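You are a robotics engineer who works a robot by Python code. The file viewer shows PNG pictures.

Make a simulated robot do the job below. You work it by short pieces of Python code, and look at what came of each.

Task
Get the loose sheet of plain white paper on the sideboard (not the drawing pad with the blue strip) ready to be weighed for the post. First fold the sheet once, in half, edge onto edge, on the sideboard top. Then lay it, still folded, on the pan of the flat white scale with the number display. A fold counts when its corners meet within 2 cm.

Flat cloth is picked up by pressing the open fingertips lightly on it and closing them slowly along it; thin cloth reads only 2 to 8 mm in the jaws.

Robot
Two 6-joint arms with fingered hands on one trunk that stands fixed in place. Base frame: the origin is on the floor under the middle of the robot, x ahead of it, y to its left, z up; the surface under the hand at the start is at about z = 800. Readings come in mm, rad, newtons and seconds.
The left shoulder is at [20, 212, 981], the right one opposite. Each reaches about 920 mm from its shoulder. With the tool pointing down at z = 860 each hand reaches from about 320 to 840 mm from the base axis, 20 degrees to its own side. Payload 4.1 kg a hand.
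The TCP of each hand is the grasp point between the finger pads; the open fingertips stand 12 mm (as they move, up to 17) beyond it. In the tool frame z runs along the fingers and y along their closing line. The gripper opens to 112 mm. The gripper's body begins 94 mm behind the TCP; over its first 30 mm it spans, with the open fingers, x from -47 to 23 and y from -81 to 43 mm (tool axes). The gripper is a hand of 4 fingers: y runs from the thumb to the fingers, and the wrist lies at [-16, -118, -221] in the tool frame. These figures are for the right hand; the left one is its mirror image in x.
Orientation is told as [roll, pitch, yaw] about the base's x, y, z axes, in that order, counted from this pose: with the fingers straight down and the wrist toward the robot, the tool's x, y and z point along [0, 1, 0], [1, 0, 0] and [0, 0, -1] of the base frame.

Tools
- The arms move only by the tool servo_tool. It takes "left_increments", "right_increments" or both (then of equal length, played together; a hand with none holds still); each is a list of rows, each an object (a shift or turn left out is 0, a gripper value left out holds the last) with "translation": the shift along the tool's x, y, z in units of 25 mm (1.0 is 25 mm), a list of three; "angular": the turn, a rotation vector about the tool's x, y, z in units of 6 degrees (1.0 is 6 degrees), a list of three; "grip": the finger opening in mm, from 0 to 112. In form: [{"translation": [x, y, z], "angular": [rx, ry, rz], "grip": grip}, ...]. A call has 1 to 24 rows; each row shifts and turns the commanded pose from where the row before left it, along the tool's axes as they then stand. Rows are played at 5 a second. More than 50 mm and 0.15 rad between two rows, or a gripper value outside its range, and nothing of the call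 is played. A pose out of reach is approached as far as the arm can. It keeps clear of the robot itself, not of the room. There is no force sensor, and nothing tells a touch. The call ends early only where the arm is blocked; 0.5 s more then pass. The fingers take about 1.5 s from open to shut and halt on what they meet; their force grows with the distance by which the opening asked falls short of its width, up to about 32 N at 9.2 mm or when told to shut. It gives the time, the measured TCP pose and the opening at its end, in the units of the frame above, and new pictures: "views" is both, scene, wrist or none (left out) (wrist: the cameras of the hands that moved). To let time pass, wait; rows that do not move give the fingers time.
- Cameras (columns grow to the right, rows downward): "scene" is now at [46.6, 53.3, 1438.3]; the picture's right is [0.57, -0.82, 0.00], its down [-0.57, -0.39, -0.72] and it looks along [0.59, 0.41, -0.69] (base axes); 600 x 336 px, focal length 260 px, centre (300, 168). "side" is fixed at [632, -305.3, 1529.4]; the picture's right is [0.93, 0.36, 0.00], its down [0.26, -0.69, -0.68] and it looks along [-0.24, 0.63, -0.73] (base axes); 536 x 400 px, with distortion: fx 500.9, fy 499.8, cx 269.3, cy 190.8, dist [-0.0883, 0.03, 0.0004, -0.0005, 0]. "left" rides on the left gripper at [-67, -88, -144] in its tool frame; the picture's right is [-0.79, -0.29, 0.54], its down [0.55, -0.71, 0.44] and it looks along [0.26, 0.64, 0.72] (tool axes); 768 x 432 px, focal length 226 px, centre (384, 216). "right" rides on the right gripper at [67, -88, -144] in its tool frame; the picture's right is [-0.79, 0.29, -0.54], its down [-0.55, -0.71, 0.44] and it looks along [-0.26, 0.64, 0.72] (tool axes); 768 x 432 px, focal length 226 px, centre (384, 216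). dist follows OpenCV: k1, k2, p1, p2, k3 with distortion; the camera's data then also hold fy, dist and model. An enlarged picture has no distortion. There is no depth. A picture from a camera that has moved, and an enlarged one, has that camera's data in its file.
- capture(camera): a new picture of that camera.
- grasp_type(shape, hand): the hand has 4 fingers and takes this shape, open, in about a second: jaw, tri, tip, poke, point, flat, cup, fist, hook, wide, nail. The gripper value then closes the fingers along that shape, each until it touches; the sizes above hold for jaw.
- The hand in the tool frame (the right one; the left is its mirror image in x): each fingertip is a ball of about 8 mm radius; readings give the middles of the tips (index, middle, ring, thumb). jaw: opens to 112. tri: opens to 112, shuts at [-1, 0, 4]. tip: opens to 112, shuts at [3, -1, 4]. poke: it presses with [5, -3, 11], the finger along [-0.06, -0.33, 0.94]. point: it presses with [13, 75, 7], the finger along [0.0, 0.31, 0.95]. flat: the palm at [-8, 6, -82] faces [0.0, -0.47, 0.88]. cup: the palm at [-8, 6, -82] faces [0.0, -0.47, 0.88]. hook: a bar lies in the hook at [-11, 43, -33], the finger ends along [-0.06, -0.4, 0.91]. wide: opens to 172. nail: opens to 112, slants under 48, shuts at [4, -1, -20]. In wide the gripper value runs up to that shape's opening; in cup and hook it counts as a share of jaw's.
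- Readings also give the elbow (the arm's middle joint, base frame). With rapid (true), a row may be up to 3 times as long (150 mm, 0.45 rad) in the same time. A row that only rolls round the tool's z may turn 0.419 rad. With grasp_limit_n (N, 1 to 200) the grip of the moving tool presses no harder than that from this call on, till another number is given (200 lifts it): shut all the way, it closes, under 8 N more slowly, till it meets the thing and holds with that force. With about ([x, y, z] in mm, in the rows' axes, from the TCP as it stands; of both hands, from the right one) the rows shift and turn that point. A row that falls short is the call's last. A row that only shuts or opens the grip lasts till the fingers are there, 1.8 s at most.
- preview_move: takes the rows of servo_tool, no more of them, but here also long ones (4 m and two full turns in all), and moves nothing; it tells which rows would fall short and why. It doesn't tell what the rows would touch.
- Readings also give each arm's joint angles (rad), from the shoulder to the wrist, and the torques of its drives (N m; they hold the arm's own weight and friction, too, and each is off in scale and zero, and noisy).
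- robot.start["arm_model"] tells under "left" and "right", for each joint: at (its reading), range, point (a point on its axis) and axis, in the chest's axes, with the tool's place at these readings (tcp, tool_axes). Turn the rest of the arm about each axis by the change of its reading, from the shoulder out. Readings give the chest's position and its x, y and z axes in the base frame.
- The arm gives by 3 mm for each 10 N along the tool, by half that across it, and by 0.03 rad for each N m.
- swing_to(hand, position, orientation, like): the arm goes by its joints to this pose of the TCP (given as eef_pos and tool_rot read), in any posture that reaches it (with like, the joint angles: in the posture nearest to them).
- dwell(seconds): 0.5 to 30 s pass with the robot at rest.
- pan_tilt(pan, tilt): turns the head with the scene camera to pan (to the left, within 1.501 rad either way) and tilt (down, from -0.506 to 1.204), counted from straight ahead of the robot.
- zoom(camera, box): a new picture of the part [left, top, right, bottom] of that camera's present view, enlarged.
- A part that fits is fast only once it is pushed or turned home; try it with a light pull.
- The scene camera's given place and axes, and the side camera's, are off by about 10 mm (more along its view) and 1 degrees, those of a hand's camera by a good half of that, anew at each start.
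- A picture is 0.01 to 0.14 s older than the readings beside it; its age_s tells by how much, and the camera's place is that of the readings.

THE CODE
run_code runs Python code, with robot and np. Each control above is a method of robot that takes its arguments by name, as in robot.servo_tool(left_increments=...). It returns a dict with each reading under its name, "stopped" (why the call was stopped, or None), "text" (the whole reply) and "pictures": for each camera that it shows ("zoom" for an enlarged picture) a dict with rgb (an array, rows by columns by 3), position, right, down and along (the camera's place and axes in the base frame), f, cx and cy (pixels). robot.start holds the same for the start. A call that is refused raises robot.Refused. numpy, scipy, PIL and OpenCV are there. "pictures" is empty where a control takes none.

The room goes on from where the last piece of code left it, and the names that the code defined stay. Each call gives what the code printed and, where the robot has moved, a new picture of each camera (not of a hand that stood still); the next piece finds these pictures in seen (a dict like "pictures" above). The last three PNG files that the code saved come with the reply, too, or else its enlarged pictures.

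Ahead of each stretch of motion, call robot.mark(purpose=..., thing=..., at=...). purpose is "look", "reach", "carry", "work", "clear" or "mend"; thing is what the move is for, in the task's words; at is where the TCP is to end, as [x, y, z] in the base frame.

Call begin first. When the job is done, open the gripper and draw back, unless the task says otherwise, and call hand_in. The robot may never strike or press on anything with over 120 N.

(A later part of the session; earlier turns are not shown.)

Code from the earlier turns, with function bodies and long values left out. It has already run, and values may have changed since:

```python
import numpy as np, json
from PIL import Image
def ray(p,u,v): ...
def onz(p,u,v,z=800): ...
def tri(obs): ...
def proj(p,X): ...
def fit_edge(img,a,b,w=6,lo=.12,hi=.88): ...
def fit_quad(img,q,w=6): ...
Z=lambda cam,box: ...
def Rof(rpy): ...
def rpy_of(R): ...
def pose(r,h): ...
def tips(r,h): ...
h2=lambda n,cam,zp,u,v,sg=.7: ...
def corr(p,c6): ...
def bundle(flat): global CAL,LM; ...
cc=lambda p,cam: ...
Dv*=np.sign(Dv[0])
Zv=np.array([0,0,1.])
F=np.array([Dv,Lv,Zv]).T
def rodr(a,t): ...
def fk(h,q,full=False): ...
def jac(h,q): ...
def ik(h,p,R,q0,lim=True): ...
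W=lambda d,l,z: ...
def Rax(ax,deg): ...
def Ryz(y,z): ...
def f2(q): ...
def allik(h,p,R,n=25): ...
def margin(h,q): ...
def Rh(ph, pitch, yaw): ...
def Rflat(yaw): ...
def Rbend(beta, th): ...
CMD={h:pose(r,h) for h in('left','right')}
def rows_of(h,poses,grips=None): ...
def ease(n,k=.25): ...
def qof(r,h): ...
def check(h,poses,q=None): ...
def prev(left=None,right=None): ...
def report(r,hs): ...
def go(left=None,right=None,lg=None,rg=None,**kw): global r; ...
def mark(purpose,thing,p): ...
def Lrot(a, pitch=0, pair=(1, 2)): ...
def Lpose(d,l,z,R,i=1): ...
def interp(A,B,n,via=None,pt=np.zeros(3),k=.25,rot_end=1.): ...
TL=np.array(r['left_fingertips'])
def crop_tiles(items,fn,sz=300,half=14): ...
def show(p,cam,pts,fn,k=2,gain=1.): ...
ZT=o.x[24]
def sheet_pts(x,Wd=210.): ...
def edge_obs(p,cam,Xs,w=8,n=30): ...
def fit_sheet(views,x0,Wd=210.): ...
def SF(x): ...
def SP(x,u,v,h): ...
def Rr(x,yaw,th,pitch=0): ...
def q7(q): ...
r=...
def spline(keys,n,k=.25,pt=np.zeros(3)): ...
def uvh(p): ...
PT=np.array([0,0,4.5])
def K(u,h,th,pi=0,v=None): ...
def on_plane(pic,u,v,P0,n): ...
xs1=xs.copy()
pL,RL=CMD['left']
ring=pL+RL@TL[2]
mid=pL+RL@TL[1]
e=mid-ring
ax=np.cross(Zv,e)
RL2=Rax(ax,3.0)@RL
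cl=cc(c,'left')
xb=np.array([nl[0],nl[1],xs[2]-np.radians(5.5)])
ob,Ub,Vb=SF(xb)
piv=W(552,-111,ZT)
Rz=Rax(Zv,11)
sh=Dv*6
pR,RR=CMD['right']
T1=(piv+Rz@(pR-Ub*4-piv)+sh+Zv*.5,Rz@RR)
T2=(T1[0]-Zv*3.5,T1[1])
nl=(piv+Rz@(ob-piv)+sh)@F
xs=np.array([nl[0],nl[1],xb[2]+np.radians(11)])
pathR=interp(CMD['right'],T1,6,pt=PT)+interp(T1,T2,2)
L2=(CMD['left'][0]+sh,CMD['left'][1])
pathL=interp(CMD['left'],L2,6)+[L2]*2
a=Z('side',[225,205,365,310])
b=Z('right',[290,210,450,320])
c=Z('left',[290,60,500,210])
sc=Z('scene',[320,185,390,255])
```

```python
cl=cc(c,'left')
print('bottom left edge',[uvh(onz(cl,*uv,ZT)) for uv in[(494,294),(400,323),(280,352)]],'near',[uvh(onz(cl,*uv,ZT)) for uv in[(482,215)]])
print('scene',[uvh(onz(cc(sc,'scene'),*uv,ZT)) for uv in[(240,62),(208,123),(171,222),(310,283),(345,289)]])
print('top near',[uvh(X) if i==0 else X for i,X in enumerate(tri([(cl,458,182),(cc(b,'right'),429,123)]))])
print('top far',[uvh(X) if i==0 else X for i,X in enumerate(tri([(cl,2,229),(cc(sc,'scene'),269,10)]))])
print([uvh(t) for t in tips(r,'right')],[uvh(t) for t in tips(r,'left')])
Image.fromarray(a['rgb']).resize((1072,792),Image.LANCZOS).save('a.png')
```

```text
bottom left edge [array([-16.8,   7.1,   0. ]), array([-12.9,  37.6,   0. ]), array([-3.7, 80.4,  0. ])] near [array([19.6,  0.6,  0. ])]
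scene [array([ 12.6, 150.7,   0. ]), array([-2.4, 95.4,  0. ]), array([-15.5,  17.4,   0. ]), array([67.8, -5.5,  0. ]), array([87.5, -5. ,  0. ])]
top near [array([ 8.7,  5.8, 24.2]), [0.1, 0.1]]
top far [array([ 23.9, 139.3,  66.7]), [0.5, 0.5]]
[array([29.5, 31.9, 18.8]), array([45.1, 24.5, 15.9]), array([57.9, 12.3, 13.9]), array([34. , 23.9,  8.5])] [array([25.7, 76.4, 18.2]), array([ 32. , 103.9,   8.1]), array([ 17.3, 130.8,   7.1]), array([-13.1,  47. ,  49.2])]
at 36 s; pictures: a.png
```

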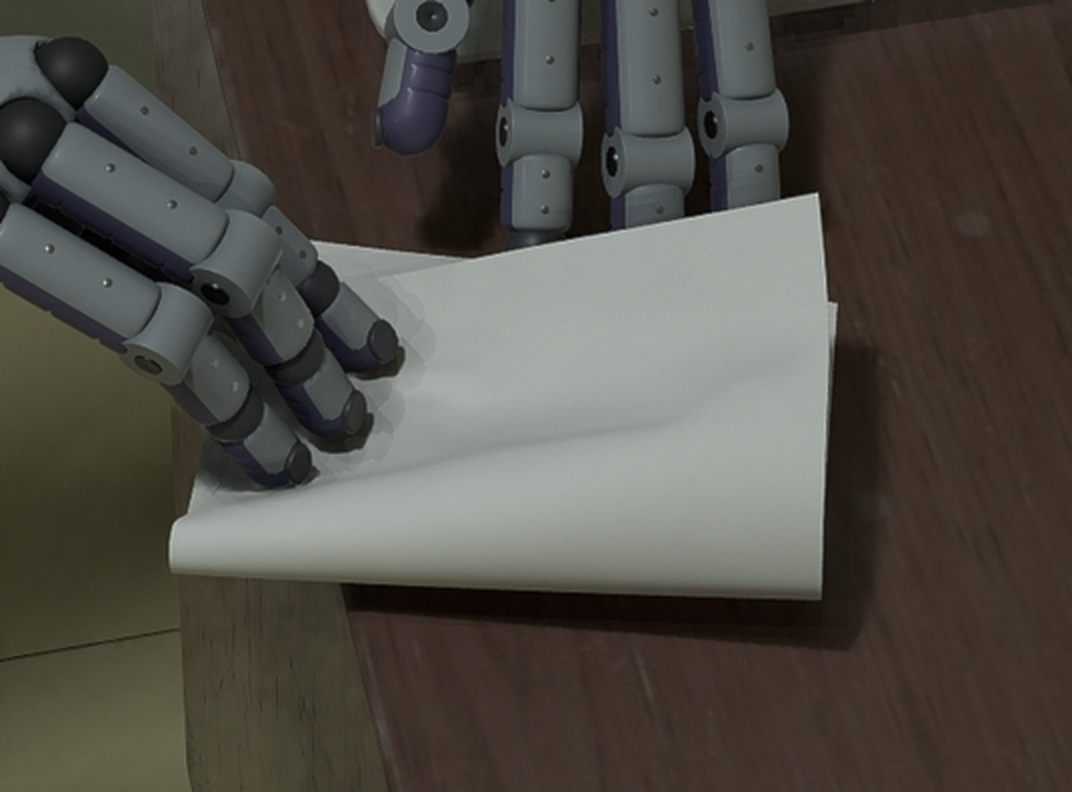

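```python
Rz=Rax(Zv,11.8);src=SP(xs,-16.8,7.1,0);dst=SP(xs,3,0,0)
pL,RL=CMD['left'];L2=(dst+Rz@(pL-src),Rz@RL);print((pL+TL@RL.T)@F,(L2[0]+TL@L2[1].T)@F)
Rup=(CMD['right'][0]+Zv*4,CMD['right'][1])
pathR=interp(CMD['right'],Rup,2)+[Rup]*6
pathL=[CMD['left']]*2+interp(CMD['left'],L2,6,pt=TL[1])
check('left',pathL);prev(left=pathL,right=pathR)
mark('mend','sheet of paper: turn the lower layer square under the flap',L2[0])
go(left=pathL,right=pathR)
def looks():
    global a,b,c,sc
    a=Z('side',[225,205,365,310]);b=Z('right',[290,210,450,320]);c=Z('left',[290,60,500,210]);sc=Z('scene',[320,180,395,255])
    Image.fromarray(np.vstack([b['rgb'],c['rgb']])).save('bc.png');Image.fromarray(a['rgb']).resize((1072,792),Image.LANCZOS).save('a.png');Image.fromarray(sc['rgb']).save('sc.png')
looks()
```

```text
[[ 525.  -101.6  812.6]
 [ 550.5 -112.7  802.1]
 [ 579.6 -105.5  803.7]
 [ 503.4  -58.7  844.6]] [[ 523.8 -106.6  812.6]
 [ 551.1 -112.2  802.1]
 [ 578.1  -99.2  803.7]
 [ 493.8  -69.   844.6]]
left end [ 0.27  0.54  1.88  0.50  0.56 -1.48] min [ 0.27  0.54  1.71  0.39  0.56 -1.54] max [ 0.28  0.62  1.88  0.50  0.76 -1.48] margin 0.68 step 0.04
every row is in reach
left fingertips at the last pose, as now bent (base frame): [[500.0, 193.0, 813.0], [526.0, 204.0, 803.0], [540.0, 230.0, 802.0], [454.0, 209.0, 845.0]]
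right fingertips at the last pose, as now bent (base frame): [[460.0, 176.0, 822.0], [459.0, 159.0, 819.0], [451.0, 142.0, 817.0], [454.0, 170.0, 811.0]]
t 38.4 stopped None
left tcp [516.3   1.9 793.1] err [ 1.1 -0.2  3.9] rot err deg [-0.8 -0.5 -0.1] grip 0.0
  tips [[524.5, -106.4, 818.1], [552.1, -112.2, 807.9], [578.7, -96.8, 806.9], [494.3, -68.4, 849.3]] 
  tool [[-16.4, 106.7, -27.8], [11.1, 117.7, -23.0], [39.8, 107.4, -26.7], [-44.2, 62.4, -52.2]] 
  q [ 0.27  0.54  1.88  0.53  0.56 -1.51] tq [-3.31, -13.43, 0.71, -2.15, -0.19, 0.03, 0.12]
right tcp [ 473.3 -102.1  818.6] err [ 0.  -1.1  0.4] rot err deg [-0.   0.1 -0.3] grip 0.0
  tips [[482.3, -101.0, 821.9], [472.2, -115.0, 819.1], [457.8, -125.3, 817.2], [475.1, -103.9, 811.6]] 
  tool [[6.3, 5.4, 5.0], [-11.1, 3.6, 5.6], [-27.9, 0.4, 0.7], [-0.8, -5.4, 5.0]] 
  q [-1.10  1.53  1.65  1.08 -1.83 -0.27] tq [-3.24, -21.17, 0.46, -2.16, -0.38, -1.22, -0.02]
at 38 s; pictures: scene, left, side, bc.png, a.png, sc.png
```

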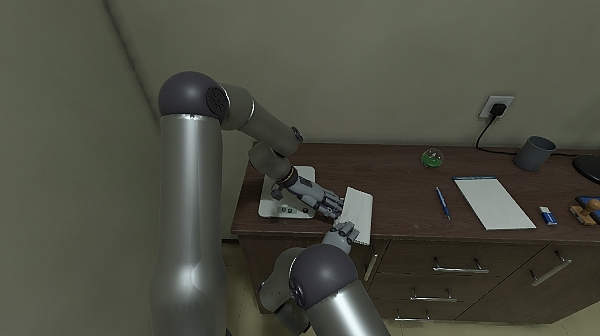

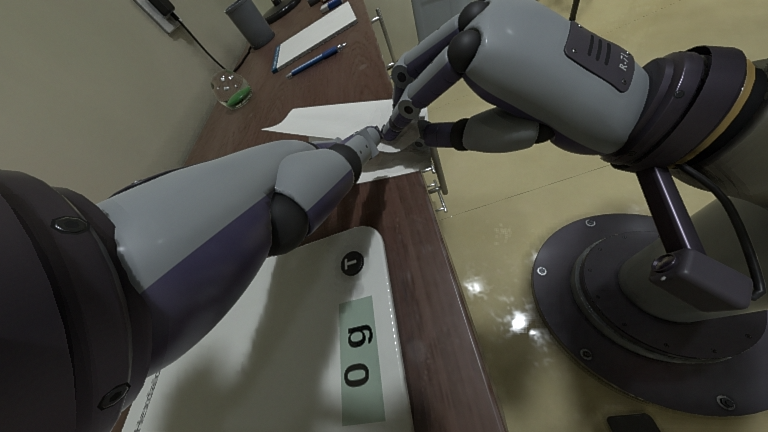

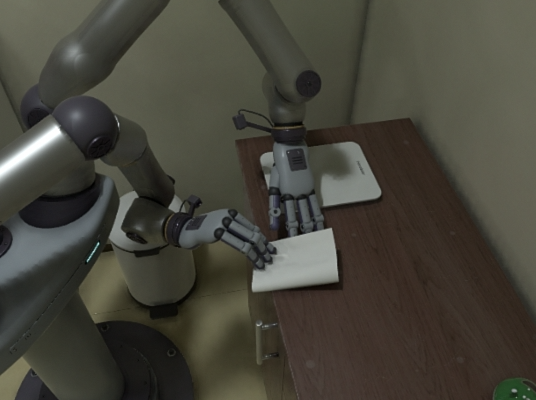

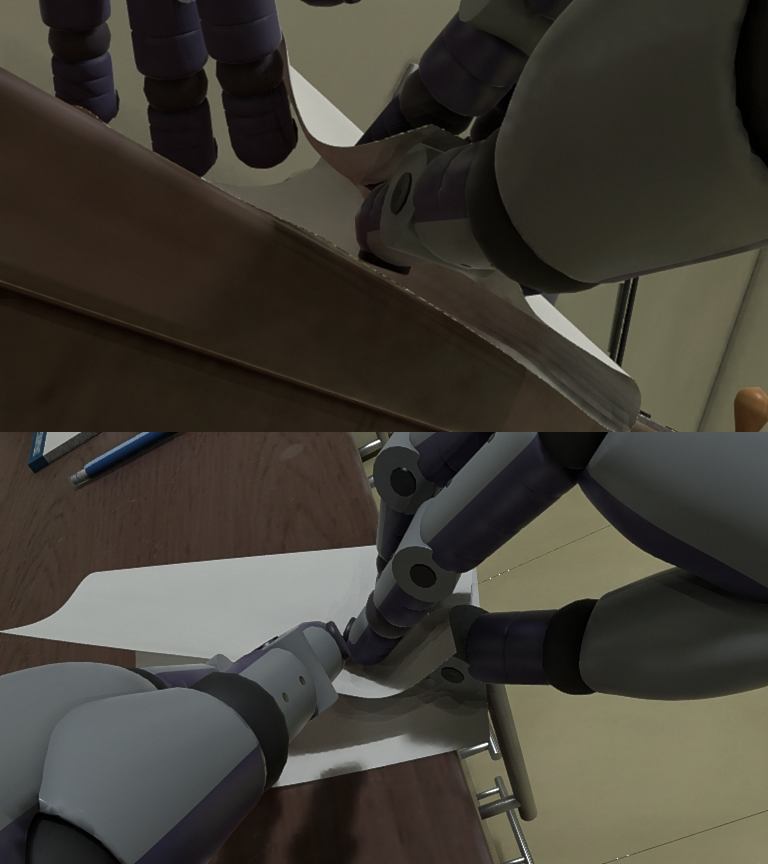

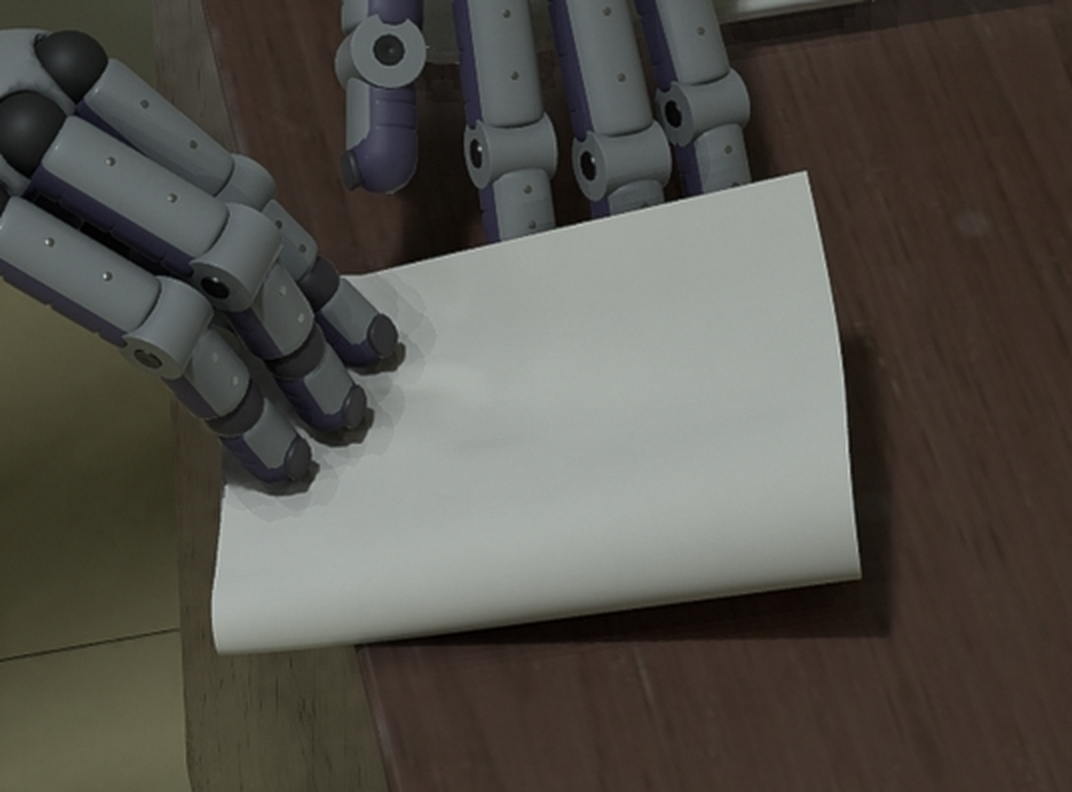

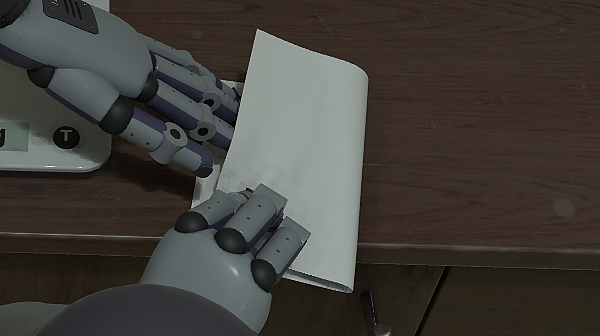

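```python
cl=cc(c,'left')
print('bottom left edge',[uvh(onz(cl,*uv,ZT)) for uv in[(491,741-432),(400,764-432),(276,787-432)]],'near',[uvh(onz(cl,*uv,ZT)) for uv in[(487,690-432),(479,600-432)]])
print('scene',[uvh(onz(cc(sc,'scene'),*uv,ZT)) for uv in[(220,80),(191,207),(300,282),(345,292)]])
print('top near',[uvh(X) if i==0 else X for i,X in enumerate(tri([(cl,454,654-432),(cc(b,'right'),429,124)]))])
print('top far',[uvh(X) if i==0 else X for i,X in enumerate(tri([(cc(a,'side'),403.5,85.5),(cc(sc,'scene'),257,29)]))])
print([uvh(t) for t in tips(r,'right')],[uvh(t) for t in tips(r,'left')])
print('apex',[uvh(onz(cc(sc,'scene'),u,v,ZT+h)) for u,v,h in[(368,78,15),(353,288,7)]])
```

```text
bottom left edge [array([-4.2,  1. ,  0. ]), array([-4.7, 30.3,  0. ]), array([-1.6, 75.4,  0. ])] near [array([17.7,  0.6,  0. ]), array([63.3, -0.1,  0. ])]
scene [array([  3.6, 149. ,   0. ]), array([-3.5, 37.6,  0. ]), array([68.7, -2. ,  0. ]), array([96. , -2.9, -0. ])]
top near [array([ 7.7,  5.1, 26.2]), [0.3, 0.3]]
top far [array([ 21.4, 136. ,  72. ]), [0.3, 0.3]]
[array([31. , 32.6, 22.5]), array([46.6, 25.2, 19.7]), array([59.3, 13. , 17.7]), array([35.1, 26. , 12.2])] [array([28.5, 75. , 18.7]), array([ 29.1, 103.3,   8.5]), array([  9.1, 126.6,   7.5]), array([-3.4, 38.4, 49.9])]
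apex [array([104.5, 160.5,  15. ]), array([99.5, -3.6,  7. ])]
at 38 s; pictures: none, as the robot has not moved
```

```python
nl=SP(xs,-4.6,1,0)@F;xs=np.array([nl[0],nl[1],xs[2]-np.radians(2.8)]);o_,U,V=SF(xs);print(xs[:2],np.degrees(xs[2]))
pR,RR=CMD['right'];R2=Rax(Zv,-2)@RR;pin=pR+RR@PT;print(uvh(pin))
T1=(pin-U*5-R2@PT,R2);T2=(T1[0]-Zv*4.3,R2)
mark('work','sheet of paper: lay edge onto edge and pin it',T2[0])
go(right=interp(CMD['right'],T1,3,pt=PT)+interp(T1,T2,2))
cl=cc(Z('left',[290,60,500,210]),'left')
pL,RL=CMD['left'];mid=pL+RL@TL[1]
def LK(u,v,h,a,pi=3):
    R=Lrot(a,pi);return (SP(xs,u,v,h)-R@TL[1],R)
print(uvh(mid))
keys=[CMD['left'],(pL+Zv*9-U*1,RL),(pL+Zv*18-U*18+V*2,RL),LK(-14,108,42,3,5),LK(-14,108,70,-6,8)]
path=spline(keys,10,pt=TL[1]);check('left',path);prev(left=path)
print(np.array([uvh(p+R@TL[1]) for p,R in path]))
if r['right_joint torques'][5]>-.8:
    mark('work','sheet of paper: left fingers out of the fold, on the way to the crease',path[-1][0])
    go(left=path)
looks()
```

```text
[457.8 -60.3] -13.387385042729694
[37.5 28.4 17. ]
t 39.9 stopped None
right tcp [474.9 -95.4 816.2] err [0.4 0.6 2.3] rot err deg [ 0.1 -0.1  0. ] grip 0.0
  tips [[483.9, -94.6, 819.6], [473.4, -108.3, 816.7], [458.7, -118.1, 814.7], [475.9, -97.1, 809.9]] 
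  tool [[6.3, 5.4, 5.0], [-11.1, 3.6, 5.6], [-27.9, 0.4, 0.7], [-1.1, -5.0, 4.1]] 
  q [-1.11  1.55  1.59  1.11 -1.83 -0.30] tq [-3.07, -20.79, 0.06, -1.77, -0.08, -0.52, -0.08]
[ 28.9 102.8   2.7]
left end [ 0.28  0.56  1.49  0.24  1.13 -1.39] min [ 0.26  0.50  1.49  0.24  0.56 -1.46] max [ 0.33  0.56  1.88  0.49  1.13 -1.39] margin 0.68 step 0.10
every row is in reach
left fingertips at the last pose, as now bent (base frame): [[489.0, 243.0, 883.0], [517.0, 246.0, 870.0], [537.0, 268.0, 869.0], [453.0, 270.0, 919.0]]
[[ 28.7 102.8   7.2]
 [ 26.4 102.9  13.8]
 [ 15.1 104.3  18.7]
 [  4.3 105.6  24.8]
 [ -6.9 107.1  32. ]
 [-13.7 108.   40. ]
 [-14.  108.   48.7]
 [-14.  108.   58.4]
 [-14.  108.   66.2]
 [-14.  108.   70. ]]
t 42.7 stopped None
left tcp [563.2  48.8 867.7] err [0.9 0.1 1.7] rot err deg [ 0.1 -0.3 -0.2] grip 0.0
  tips [[542.7, -59.5, 883.9], [566.6, -72.5, 870.5], [596.0, -64.6, 869.3], [526.3, -17.9, 920.3]] 
  tool [[-16.4, 106.7, -27.8], [11.0, 118.8, -22.7], [39.1, 108.0, -27.3], [-44.2, 62.4, -52.2]] 
  q [ 0.28  0.56  1.49  0.23  1.13 -1.39] tq [-5.15, -16.9, 0.81, -4.66, 0.06, 0.33, 0.03]
at 43 s; pictures: scene, right, left, side, bc.png, a.png, sc.png
```

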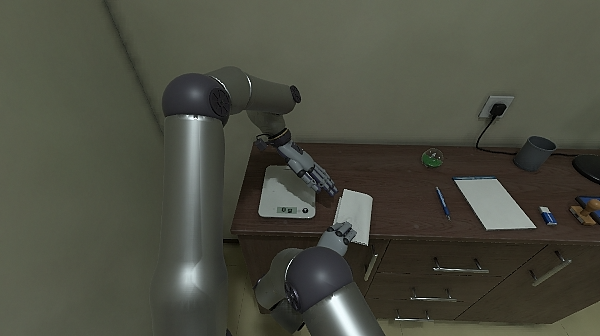

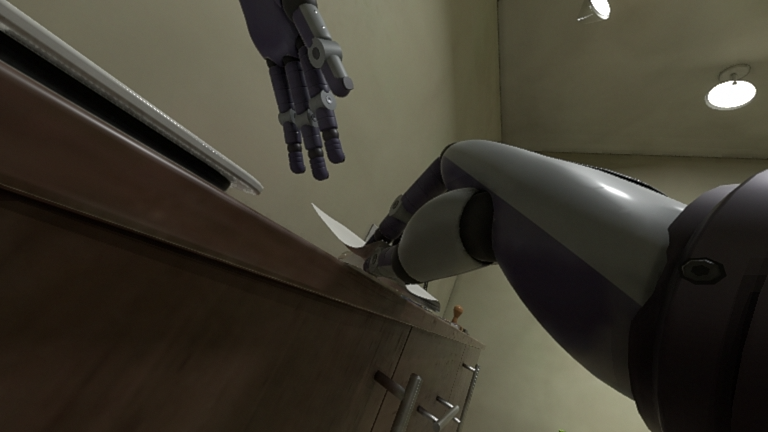

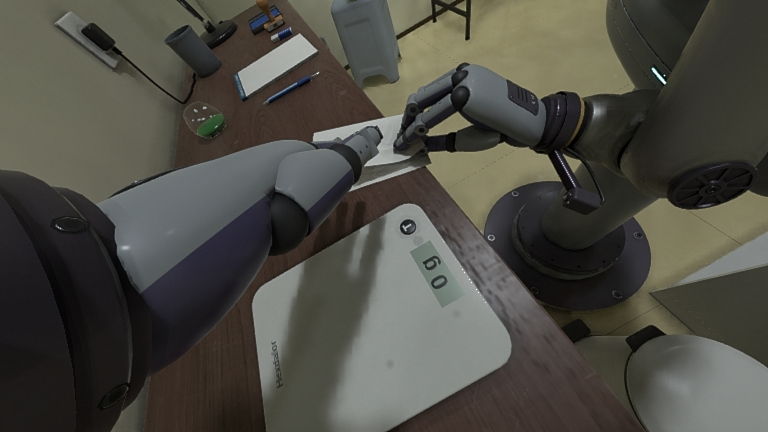

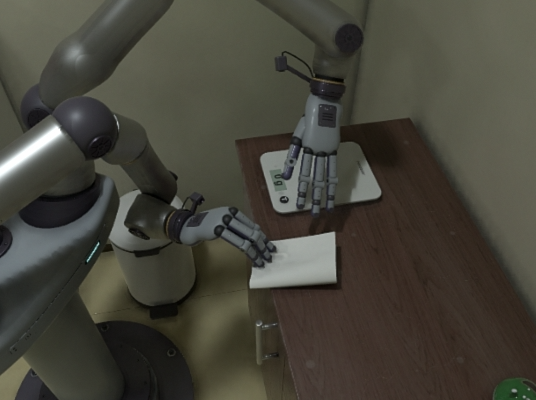

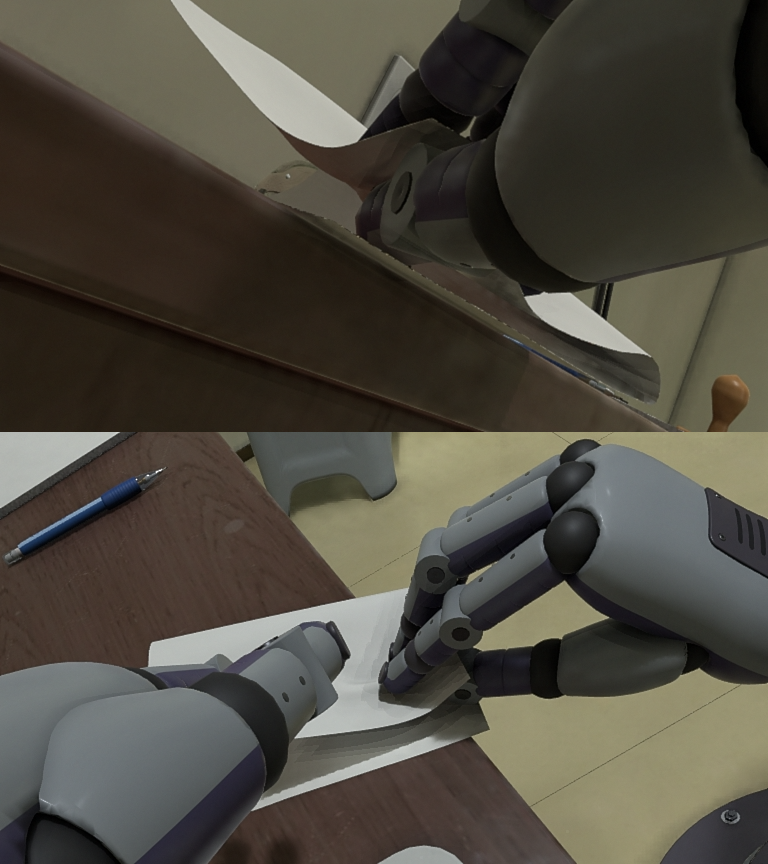

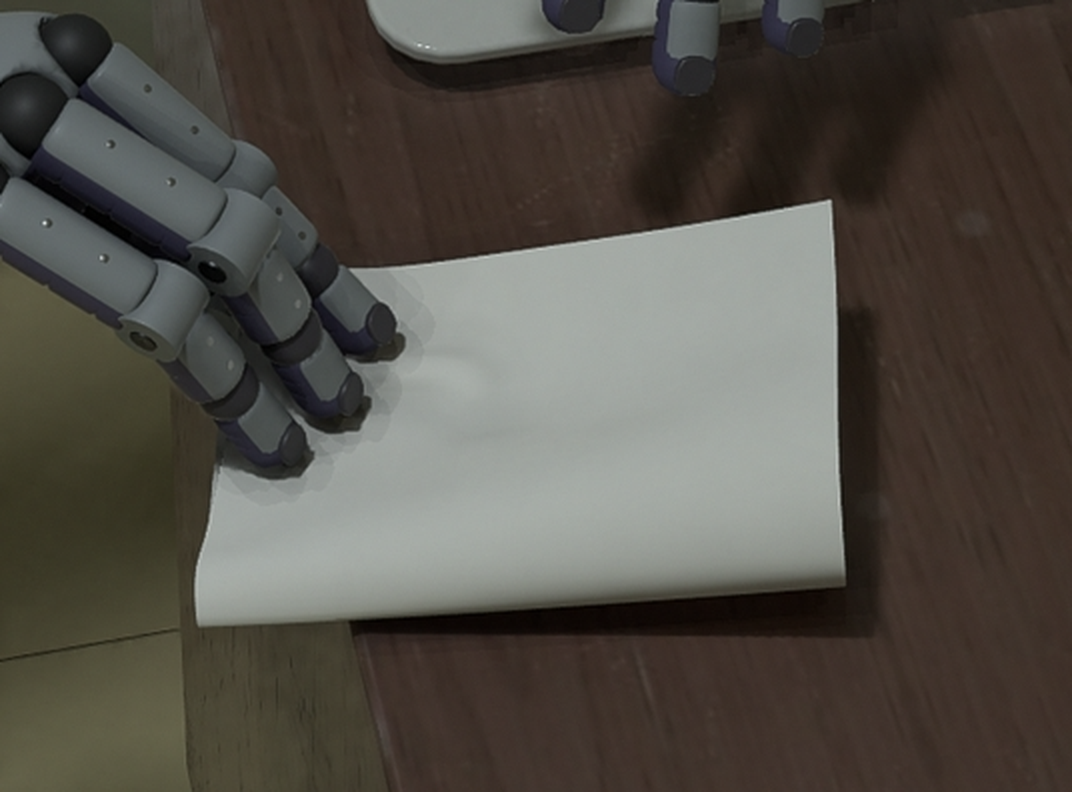

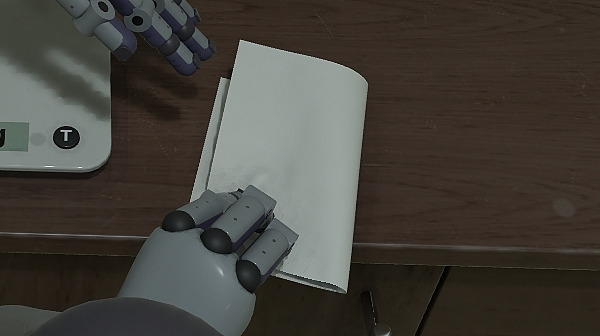

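```python
cl=cc(c,'left')
print('bottom left edge',[uvh(onz(cl,*uv,ZT)) for uv in[(489,729-432),(400,758-432),(255,809-432)]])
print('scene',[uvh(onz(cc(sc,'scene'),*uv,ZT)) for uv in[(221,78),(191,201),(290,281),(340,293)]])
print('top far',[uvh(X) if i==0 else X for i,X in enumerate(tri([(cc(a,'side'),416,100),(cc(sc,'scene'),239,40)]))])
print('apex far',[uvh(X) if i==0 else X for i,X in enumerate(tri([(cc(a,'side'),422.5,291),(cc(sc,'scene'),368,84)]))])
print('apex near',[uvh(X) if i==0 else X for i,X in enumerate(tri([(cc(a,'side'),99,312),(cc(sc,'scene'),347,290)]))])
print([uvh(t) for t in tips(r,'right')])
print('far edge top',[uvh(on_plane(cc(sc,'scene'),*uv,SP(xs,0,148,0),V)) for uv in[(239,40),(270,47),(300,55),(325,59),(345,66),(360,75),(368,84)]])
for a_ in(-20,-28):
    for v in(55,115):
        P1=LK(101,v,4,a_,10);q,e=ik('left',*P1,qof(r,'left'));print(a_,v,f2(q),[uvh(P1[0]+P1[1]@t).round().tolist() for t in TL]);prev(left=[LK(60,110,70,a_,10),P1])
```

```text
bottom left edge [array([-1.9,  2.4,  0. ]), array([-0. , 44.8,  0. ]), array([  1. , 118.3,   0. ])]
scene [array([  1.4, 150.3,   0. ]), array([-1.4, 41.2,  0. ]), array([67.4, -0.3, -0. ]), array([97.8, -0.5,  0. ])]
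top far [array([  9.1, 145. ,  48.5]), [0.1, 0.1]]
apex far [array([100.3, 145.5,  28.6]), [1.2, 1.2]]
apex near [array([101.6,  -0.3,   3.7]), [0.7, 0.7]]
[array([27.5, 33.4, 20.1]), array([43.2, 26.3, 17.2]), array([56.2, 14.3, 15.3]), array([31.8, 26.1, 10.5])]
far edge top [array([  9.2, 148. ,  45.2]), array([ 30.6, 148. ,  44.4]), array([ 51.3, 148. ,  42.4]), array([ 68. , 148. ,  43.3]), array([ 81.9, 148. ,  40.4]), array([ 93.1, 148. ,  34.5]), array([ 99.9, 148. ,  27.2])]
-20 55 [ 0.06  0.73  1.57  0.20  0.98 -1.41] [[89.0, 31.0, 18.0], [101.0, 55.0, 4.0], [96.0, 85.0, 4.0], [49.0, 16.0, 56.0]]
every row is in reach
left fingertips at the last pose, as now bent (base frame): [[478.0, 123.0, 818.0], [505.0, 119.0, 804.0], [530.0, 136.0, 802.0], [450.0, 157.0, 855.0]]
-20 115 [ 0.09  0.86  1.24  0.18  1.17 -1.39] [[89.0, 91.0, 18.0], [101.0, 115.0, 4.0], [96.0, 145.0, 4.0], [49.0, 76.0, 56.0]]
every row is in reach
left fingertips at the last pose, as now bent (base frame): [[534.0, 143.0, 818.0], [561.0, 139.0, 804.0], [586.0, 156.0, 802.0], [507.0, 177.0, 855.0]]
-28 55 [ 0.05  0.79  1.43  0.17  1.11 -1.49] [[86.0, 33.0, 18.0], [101.0, 55.0, 4.0], [100.0, 85.0, 4.0], [44.0, 23.0, 56.0]]
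every row is in reach
left fingertips at the last pose, as now bent (base frame): [[478.0, 126.0, 818.0], [505.0, 119.0, 804.0], [532.0, 132.0, 802.0], [456.0, 164.0, 855.0]]
-28 115 [ 0.08  0.95  1.07  0.15  1.32 -1.47] [[86.0, 93.0, 18.0], [101.0, 115.0, 4.0], [100.0, 145.0, 4.0], [44.0, 83.0, 56.0]]
every row is in reach
left fingertips at the last pose, as now bent (base frame): [[535.0, 146.0, 818.0], [561.0, 139.0, 804.0], [588.0, 152.0, 802.0], [512.0, 184.0, 855.0]]
at 43 s; pictures: scene, side
```

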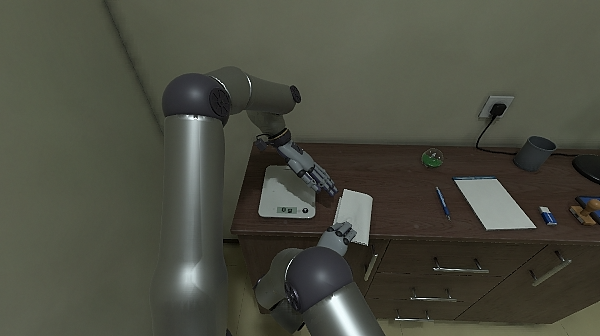

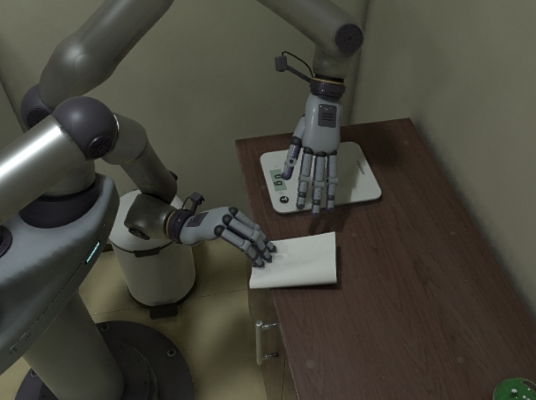

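```python
TL=np.array([[-16.4,106.7,-27.8],[10.8,118.2,-23.0],[39.0,108.8,-28.2],[-44.2,62.4,-52.2]])
keys=[CMD['left'],LK(30,96,74,-16,9),LK(70,85,62,-26,10),LK(82,82,44,-28,10),LK(90,82,20,-28,10),LK(93,82,6,-28,10)]
path=spline(keys,14,k=.3,pt=TL[1]);check('left',path);prev(left=path)
print(np.array([uvh(p+R@TL[1]) for p,R in path]))
mark('work','sheet of paper: crease the fold',path[-1][0])
go(left=path)
looks()
```

```text
left end [ 0.07  0.83  1.32  0.15  1.16 -1.51] min [ 0.07  0.56  1.31  0.15  1.13 -1.51] max [ 0.27  0.83  1.48  0.23  1.26 -1.40] margin 0.74 step 0.04
every row is in reach
left fingertips at the last pose, as now bent (base frame): [[501.0, 143.0, 819.0], [527.0, 136.0, 806.0], [555.0, 149.0, 805.0], [477.0, 181.0, 856.0]]
[[-10.  107.1  70.9]
 [ -3.3 105.2  72.2]
 [  6.5 102.5  73.3]
 [ 19.3  98.9  73.9]
 [ 32.2  95.4  74. ]
 [ 45.9  91.6  71.9]
 [ 59.1  87.9  67.6]
 [ 70.   85.   62. ]
 [ 78.2  82.8  51.6]
 [ 84.1  81.8  39. ]
 [ 88.3  81.9  26.2]
 [ 90.9  82.   16.4]
 [ 92.3  82.    9.6]
 [ 93.   82.    6. ]]
t 46.0 stopped None
left tcp [559.2 -57.1 807.2] err [ 1.  -0.6  1.3] rot err deg [-0.6 -0.1  0. ] grip 0.0
  tips [[499.1, -150.0, 820.5], [516.9, -172.1, 808.1], [546.2, -175.1, 807.4], [498.4, -105.6, 857.4]] 
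  tool [[-16.4, 106.7, -27.8], [11.3, 119.7, -23.6], [38.5, 108.9, -27.5], [-44.2, 62.4, -52.2]] 
  q [ 0.08  0.83  1.32  0.16  1.16 -1.52] tq [-6.32, -17.55, 0.76, -3.87, 0.05, -0.23, 0.12]
at 46 s; pictures: scene, left, side, bc.png, a.png, sc.png
```

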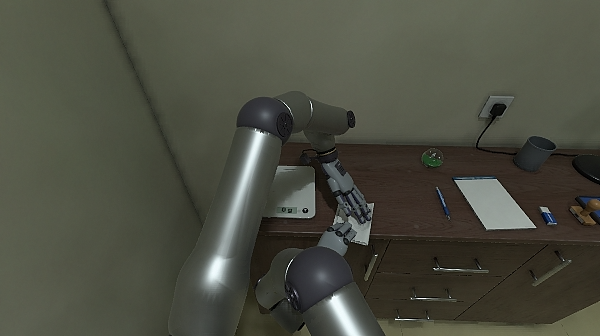

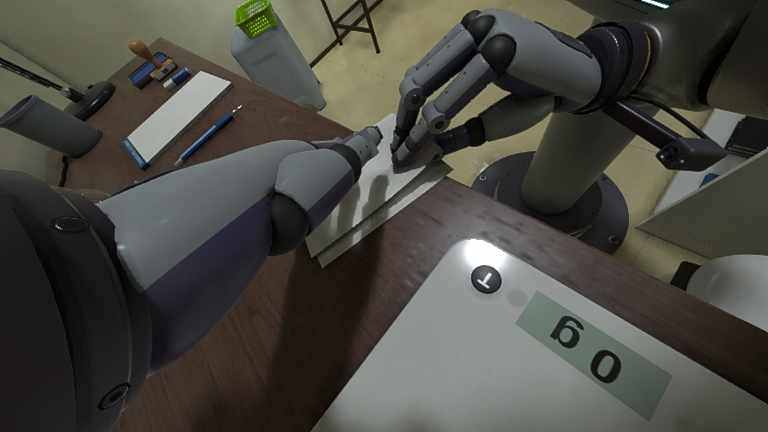

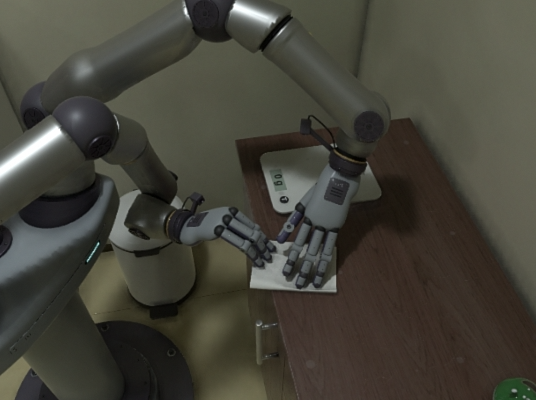

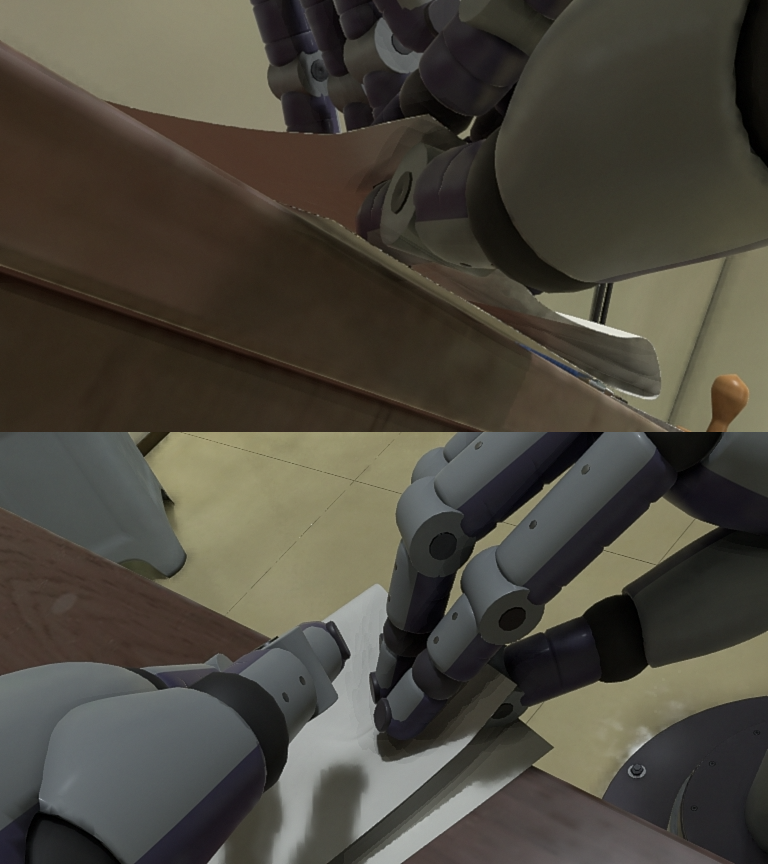

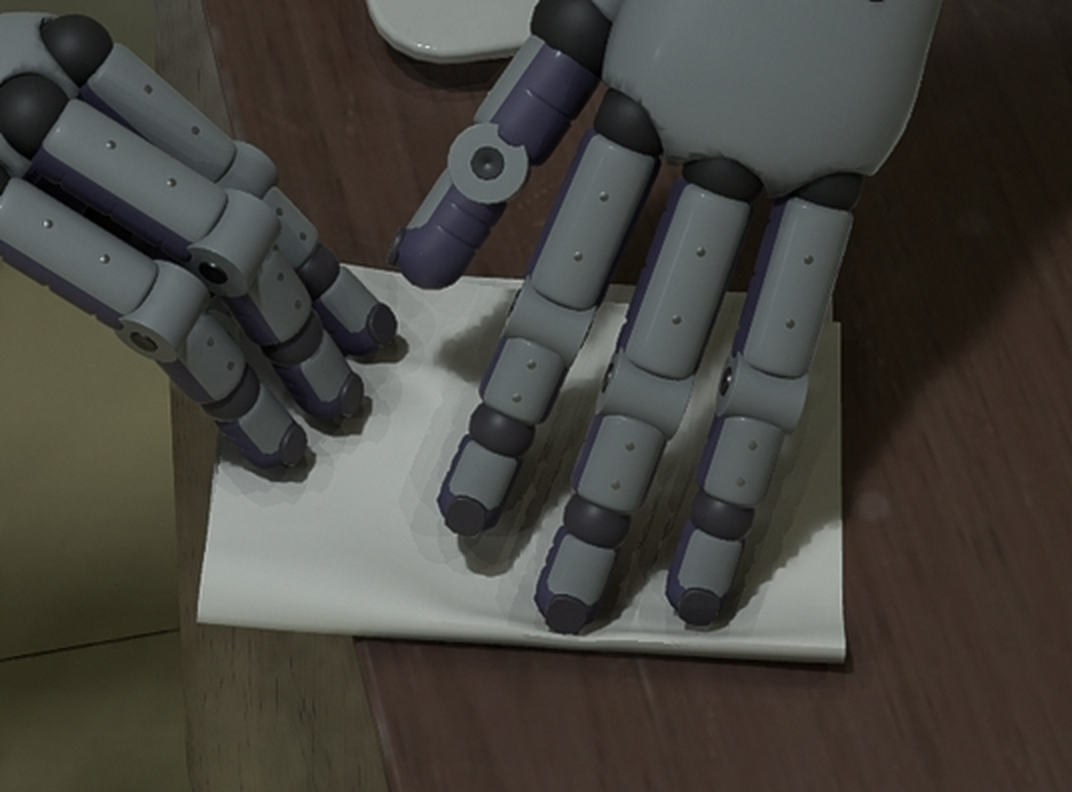

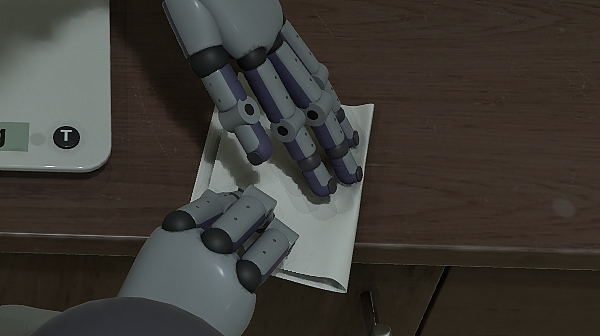

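```python
c2=Z('left',[285,215,385,285]);cl2=cc(c2,'left')
Image.fromarray(np.clip(c2['rgb']*1.6,0,255).astype('uint8')).save('c2.png')
print('fold scene',[uvh(onz(cc(sc,'scene'),u,v,ZT+h)) for u,v,h in[(374,104,4),(362,190,2),(347,290,4)]])
print('fold side',[uvh(onz(cc(a,'side'),u/2,v/2,ZT+h)) for u,v,h in[(845,661,2),(700,656,2),(565,649,2),(360,636,3),(198,622,4)]])
print('bottom near',uvh(onz(cc(c,'left'),553,747-432,ZT)),'bottom far',uvh(onz(cc(a,'side'),841/2,323/2,ZT)))
print([uvh(t) for t in tips(r,'left')]);report(r,['left','right'])
```

```text
fold scene [array([108.1, 151.7,   4. ]), array([105.2,  78. ,   2. ]), array([101.1,   0.1,   4. ])]
fold side [array([105.6, 147.3,   2. ]), array([105.5, 114.2,   2. ]), array([104.7,  83.4,   2. ]), array([103.6,  36.5,   3. ]), array([101.8,  -0.7,   4. ])]
bottom near [-1.7  3.6  0. ] bottom far [  9.4 152.5   0. ]
[array([77.7, 61. , 21.1]), array([95.1, 83.4,  8.7]), array([ 91.2, 112.6,   8. ]), array([34.7, 50. , 58. ])]
left tcp [559.2 -57.1 807.2] err [ 1.  -0.6  1.3] rot err deg [-0.6 -0.1  0. ] grip 0.0
  tips [[499.1, -150.0, 820.5], [516.9, -172.1, 808.1], [546.2, -175.1, 807.4], [498.4, -105.6, 857.4]] 
  tool [[-16.4, 106.7, -27.8], [11.3, 119.7, -23.6], [38.5, 108.9, -27.5], [-44.2, 62.4, -52.2]] 
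  q [ 0.08  0.83  1.32  0.16  1.16 -1.52] tq [-6.32, -17.55, 0.76, -3.87, 0.05, -0.23, 0.12]
right tcp [474.9 -95.7 816.2] err [0.4 0.3 2.3] rot err deg [ 0.1 -0.  -0.1] grip 0.0
  tips [[484.0, -94.9, 819.5], [473.4, -108.6, 816.6], [458.7, -118.4, 814.7], [475.9, -97.4, 809.9]] 
  tool [[6.3, 5.4, 5.0], [-11.1, 3.6, 5.6], [-27.9, 0.4, 0.7], [-1.1, -5.0, 4.1]] 
  q [-1.11  1.55  1.59  1.11 -1.83 -0.30] tq [-3.14, -20.31, 0.56, -2.08, -0.26, -0.6, -0.03]
at 46 s; pictures: c2.png
```

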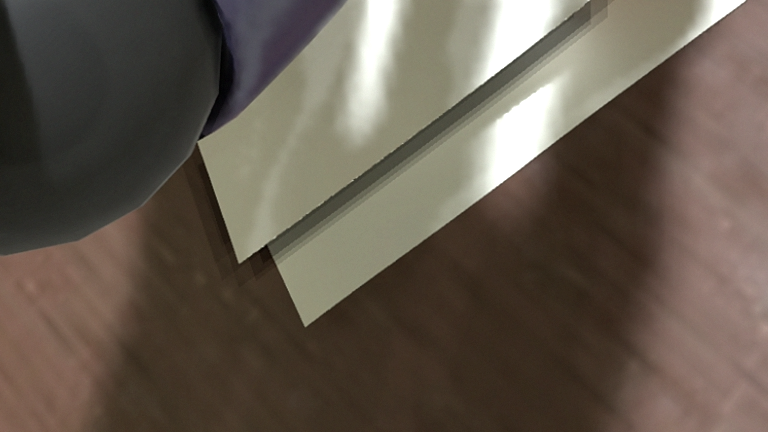

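```python
print('bottom far',uvh(onz(cl2,305,327,ZT)))
for h in(0,5,10,15,20,25):print(h,uvh(onz(cl2,239,264,ZT+h)),uvh(onz(cc(a,'side'),832/2,300/2,ZT+h)))
print(uvh(cl2['position']))
for uv in[(590,0)]:print([uvh(onz(cl2,*uv,ZT+h)) for h in(10,15,20)])
```

```text
bottom far [  2.9 152.    0. ]
0 [ 18.7 156.4   0. ] [  2.4 150.7   0. ]
5 [ 15.3 154.5   5. ] [  6.1 150.    5. ]
10 [ 12.  152.6  10. ] [  9.8 149.2  10. ]
15 [  8.6 150.6  15. ] [ 13.5 148.5  15. ]
20 [  5.2 148.7  20. ] [ 17.2 147.7  20. ]
25 [  1.9 146.8  25. ] [ 20.9 146.9  25. ]
[-100.8   87.8  177.4]
[array([10.2, 90.2, 10. ]), array([ 6.9, 90.1, 15. ]), array([ 3.6, 90. , 20. ])]
at 46 s; pictures: none, as the robot has not moved
```

```python
def dab(u,v,h=2,up=16,n=8,a_=-29,pi=10):
    p0=uvh(CMD['left'][0]+CMD['left'][1]@TL[1])
    R0_=CMD['left'][1];k1=(SP(xs,p0[0],p0[1],up-3)-R0_@TL[1],R0_)
    keys=[CMD['left'],k1,LK((p0[0]+u)/2,(p0[1]+v)/2,up,a_,pi),LK(u,v,up-3,a_,pi),LK(u,v,h,a_,pi)]
    return spline(keys,n,k=.2,pt=TL[1])
path=dab(100.5,82,h=1,up=16,n=7);path+=[path[-1]]
print(np.array([uvh(p+R@TL[1]) for p,R in path]))
mark('work','sheet of paper: crease the fold',path[-1][0])
go(left=path)
a=Z('side',[240,250,350,310]);b=Z('right',[380,260,460,330]);c2=Z('left',[285,215,385,285]);sc=Z('scene',[330,190,390,255])
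Image.fromarray(np.vstack([b['rgb'],np.clip(c2['rgb']*1.5,0,255).astype('uint8')])).save('bc.png');Image.fromarray(a['rgb']).resize((1072,792),Image.LANCZOS).save('a.png');Image.fromarray(sc['rgb']).save('sc.png')
```

```text
[[ 93.   82.    8.8]
 [ 93.   82.   13.1]
 [ 96.8  82.   16. ]
 [100.5  82.   12.9]
 [100.5  82.    8.9]
 [100.5  82.    3.9]
 [100.5  82.    1. ]
 [100.5  82.    1. ]]
t 48.2 stopped None
left tcp [559.6 -63.7 803.6] err [1.1 0.8 2.7] rot err deg [-1.8  0.  -0.1] grip 0.0
  tips [[497.7, -155.2, 818.9], [515.7, -176.2, 808.0], [545.0, -181.9, 807.5], [497.9, -110.0, 854.9]] 
  tool [[-16.4, 106.7, -27.8], [11.0, 117.8, -24.3], [39.1, 108.8, -28.9], [-44.2, 62.4, -52.2]] 
  q [ 0.08  0.84  1.30  0.18  1.17 -1.55] tq [-5.62, -15.32, 0.74, -3.27, -0.29, -0.76, 0.26]
at 48 s; pictures: scene, left, side, bc.png, a.png, sc.png
```

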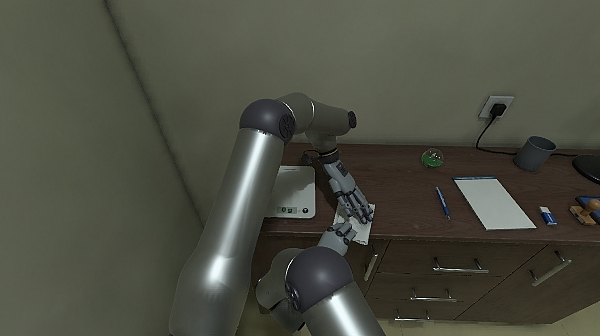

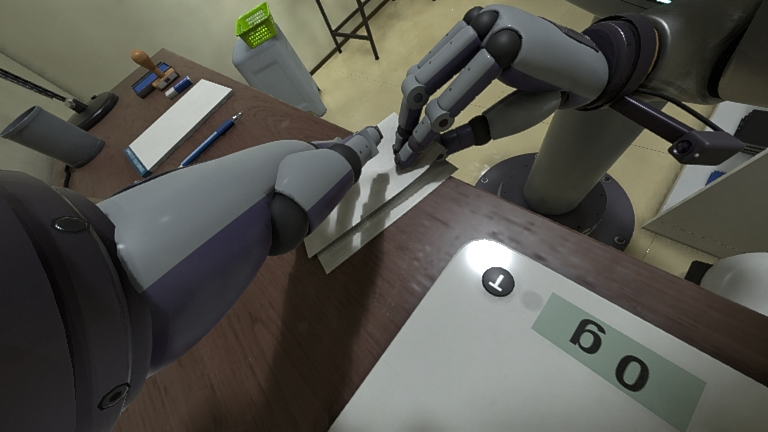

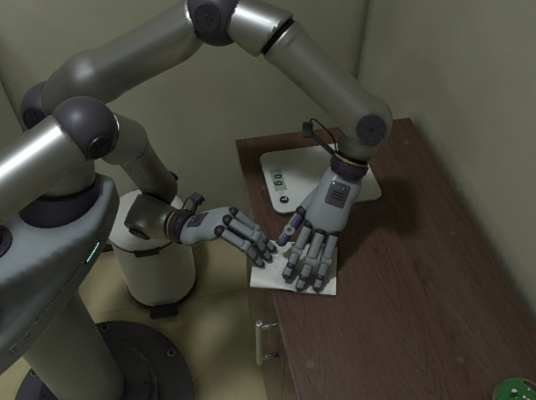

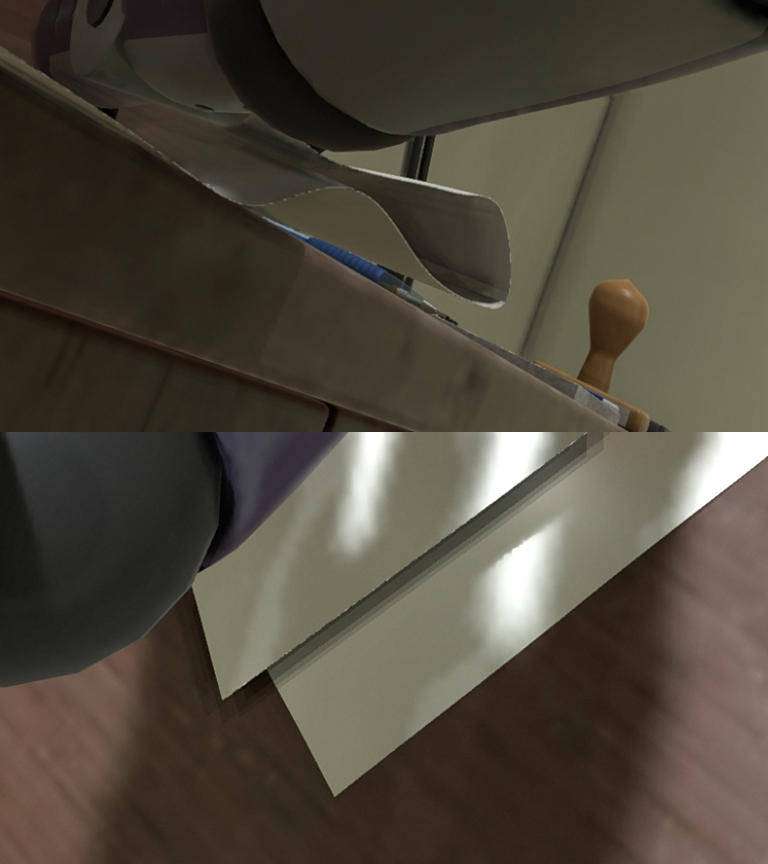

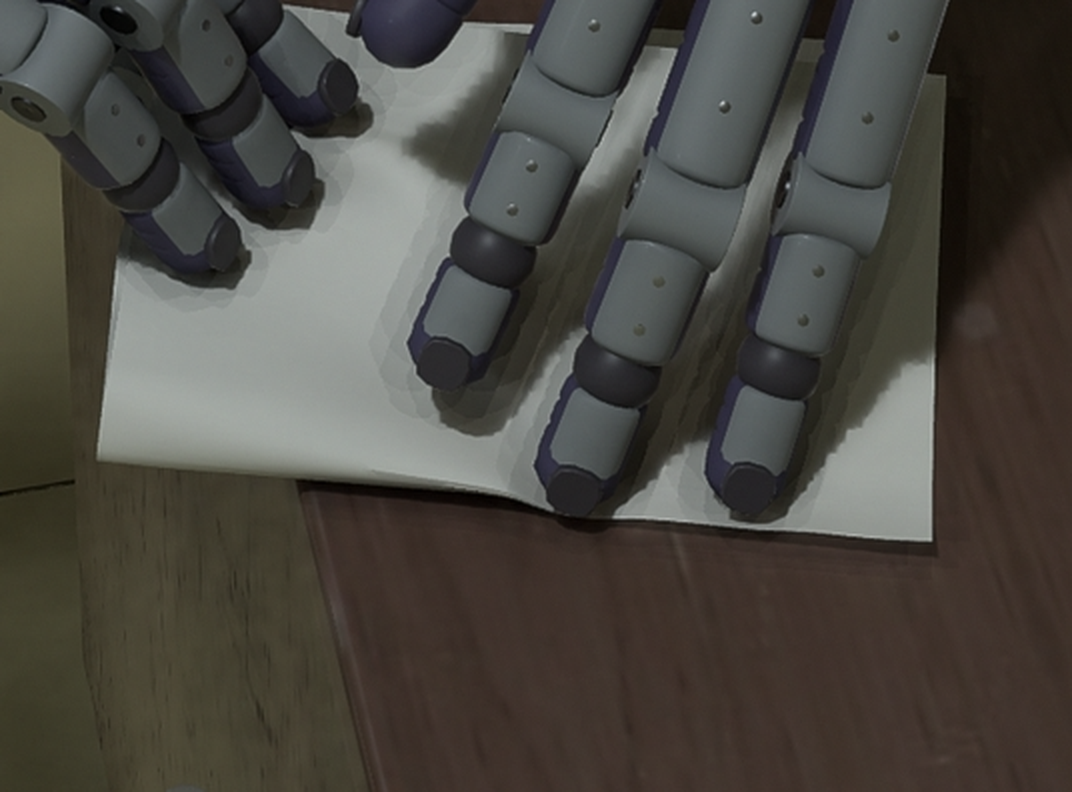

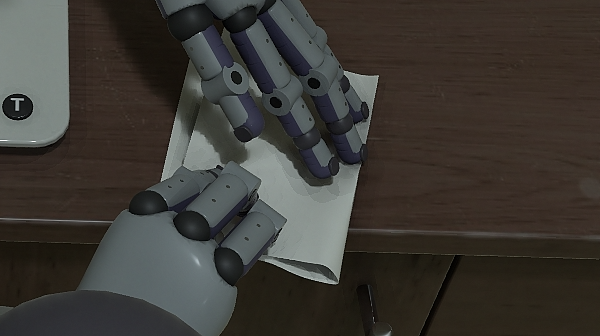

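```python
cl2=cc(c2,'left');ca=cc(a,'side');cs=cc(sc,'scene');cb=cc(b,'right')
print('bottom far',uvh(onz(cl2,334,365,ZT)),'edge',uvh(onz(cl2,766,27,ZT)))
print('top far',[uvh(onz(cl2,222,268,ZT+h)) for h in(0,5,10,15)])
print('fold side',[uvh(onz(ca,u/2,v/2,ZT+h)) for u,v,h in[(933,541,1),(830,536,1),(670,522,1),(560,510,1),(480,490,1),(300,478,1),(98,460,1)]])
print('fold scene',[uvh(onz(cs,u,v,ZT+h)) for u,v,h in[(379,75,1),(360,168,1),(338,283,0)]])
print('near edge',[uvh(on_plane(cb,*uv,SP(xs,0,1,0),V)) for uv in[(120,120),(240,206),(340,187),(430,275),(500,306),(511,250),(492,197),(400,180),(330,158)]])
Image.fromarray(np.clip(Z('right',[405,275,445,315])['rgb']*2.2,0,255).astype('uint8')).save('b.png')
Image.fromarray(np.clip(Z('side',[245,270,305,305])['rgb']*1.5,0,255).astype('uint8')).save('a.png')
Image.fromarray(np.clip(Z('scene',[345,225,385,255])['rgb']*1.6,0,255).astype('uint8')).save('sc.png')
```

```text
bottom far [ -0.2 151.    0. ] edge [-2.4 74.4  0. ]
top far [array([ 24.9, 158.7,   0. ]), array([ 21.3, 156.8,   5. ]), array([ 17.7, 154.8,  10. ]), array([ 14.1, 152.8,  15. ])]
fold side [array([108.7, 146.3,   1. ]), array([108.4, 128.2,   1. ]), array([106.5, 100.2,   1. ]), array([104.8,  80.9,   1. ]), array([101.3,  66.8,   1. ]), array([99.9, 35. ,  1. ]), array([97.5, -0.9,  1. ])]
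fold scene [array([112.7, 150.3,   1. ]), array([106.1,  78.7,   1. ]), array([99.9,  2.2,  0. ])]
near edge [array([14. ,  1. ,  1.2]), array([37.7,  1. , -0.6]), array([54. ,  1. ,  7.1]), array([80.3,  1. ,  3.4]), array([100.5,   1. ,   4.6]), array([98. ,  1. , 12.1]), array([88.1,  1. , 16.9]), array([65.5,  1. , 11.9]), array([49.9,  1. ,  9.4])]
at 48 s; pictures: b.png, a.png, sc.png
```

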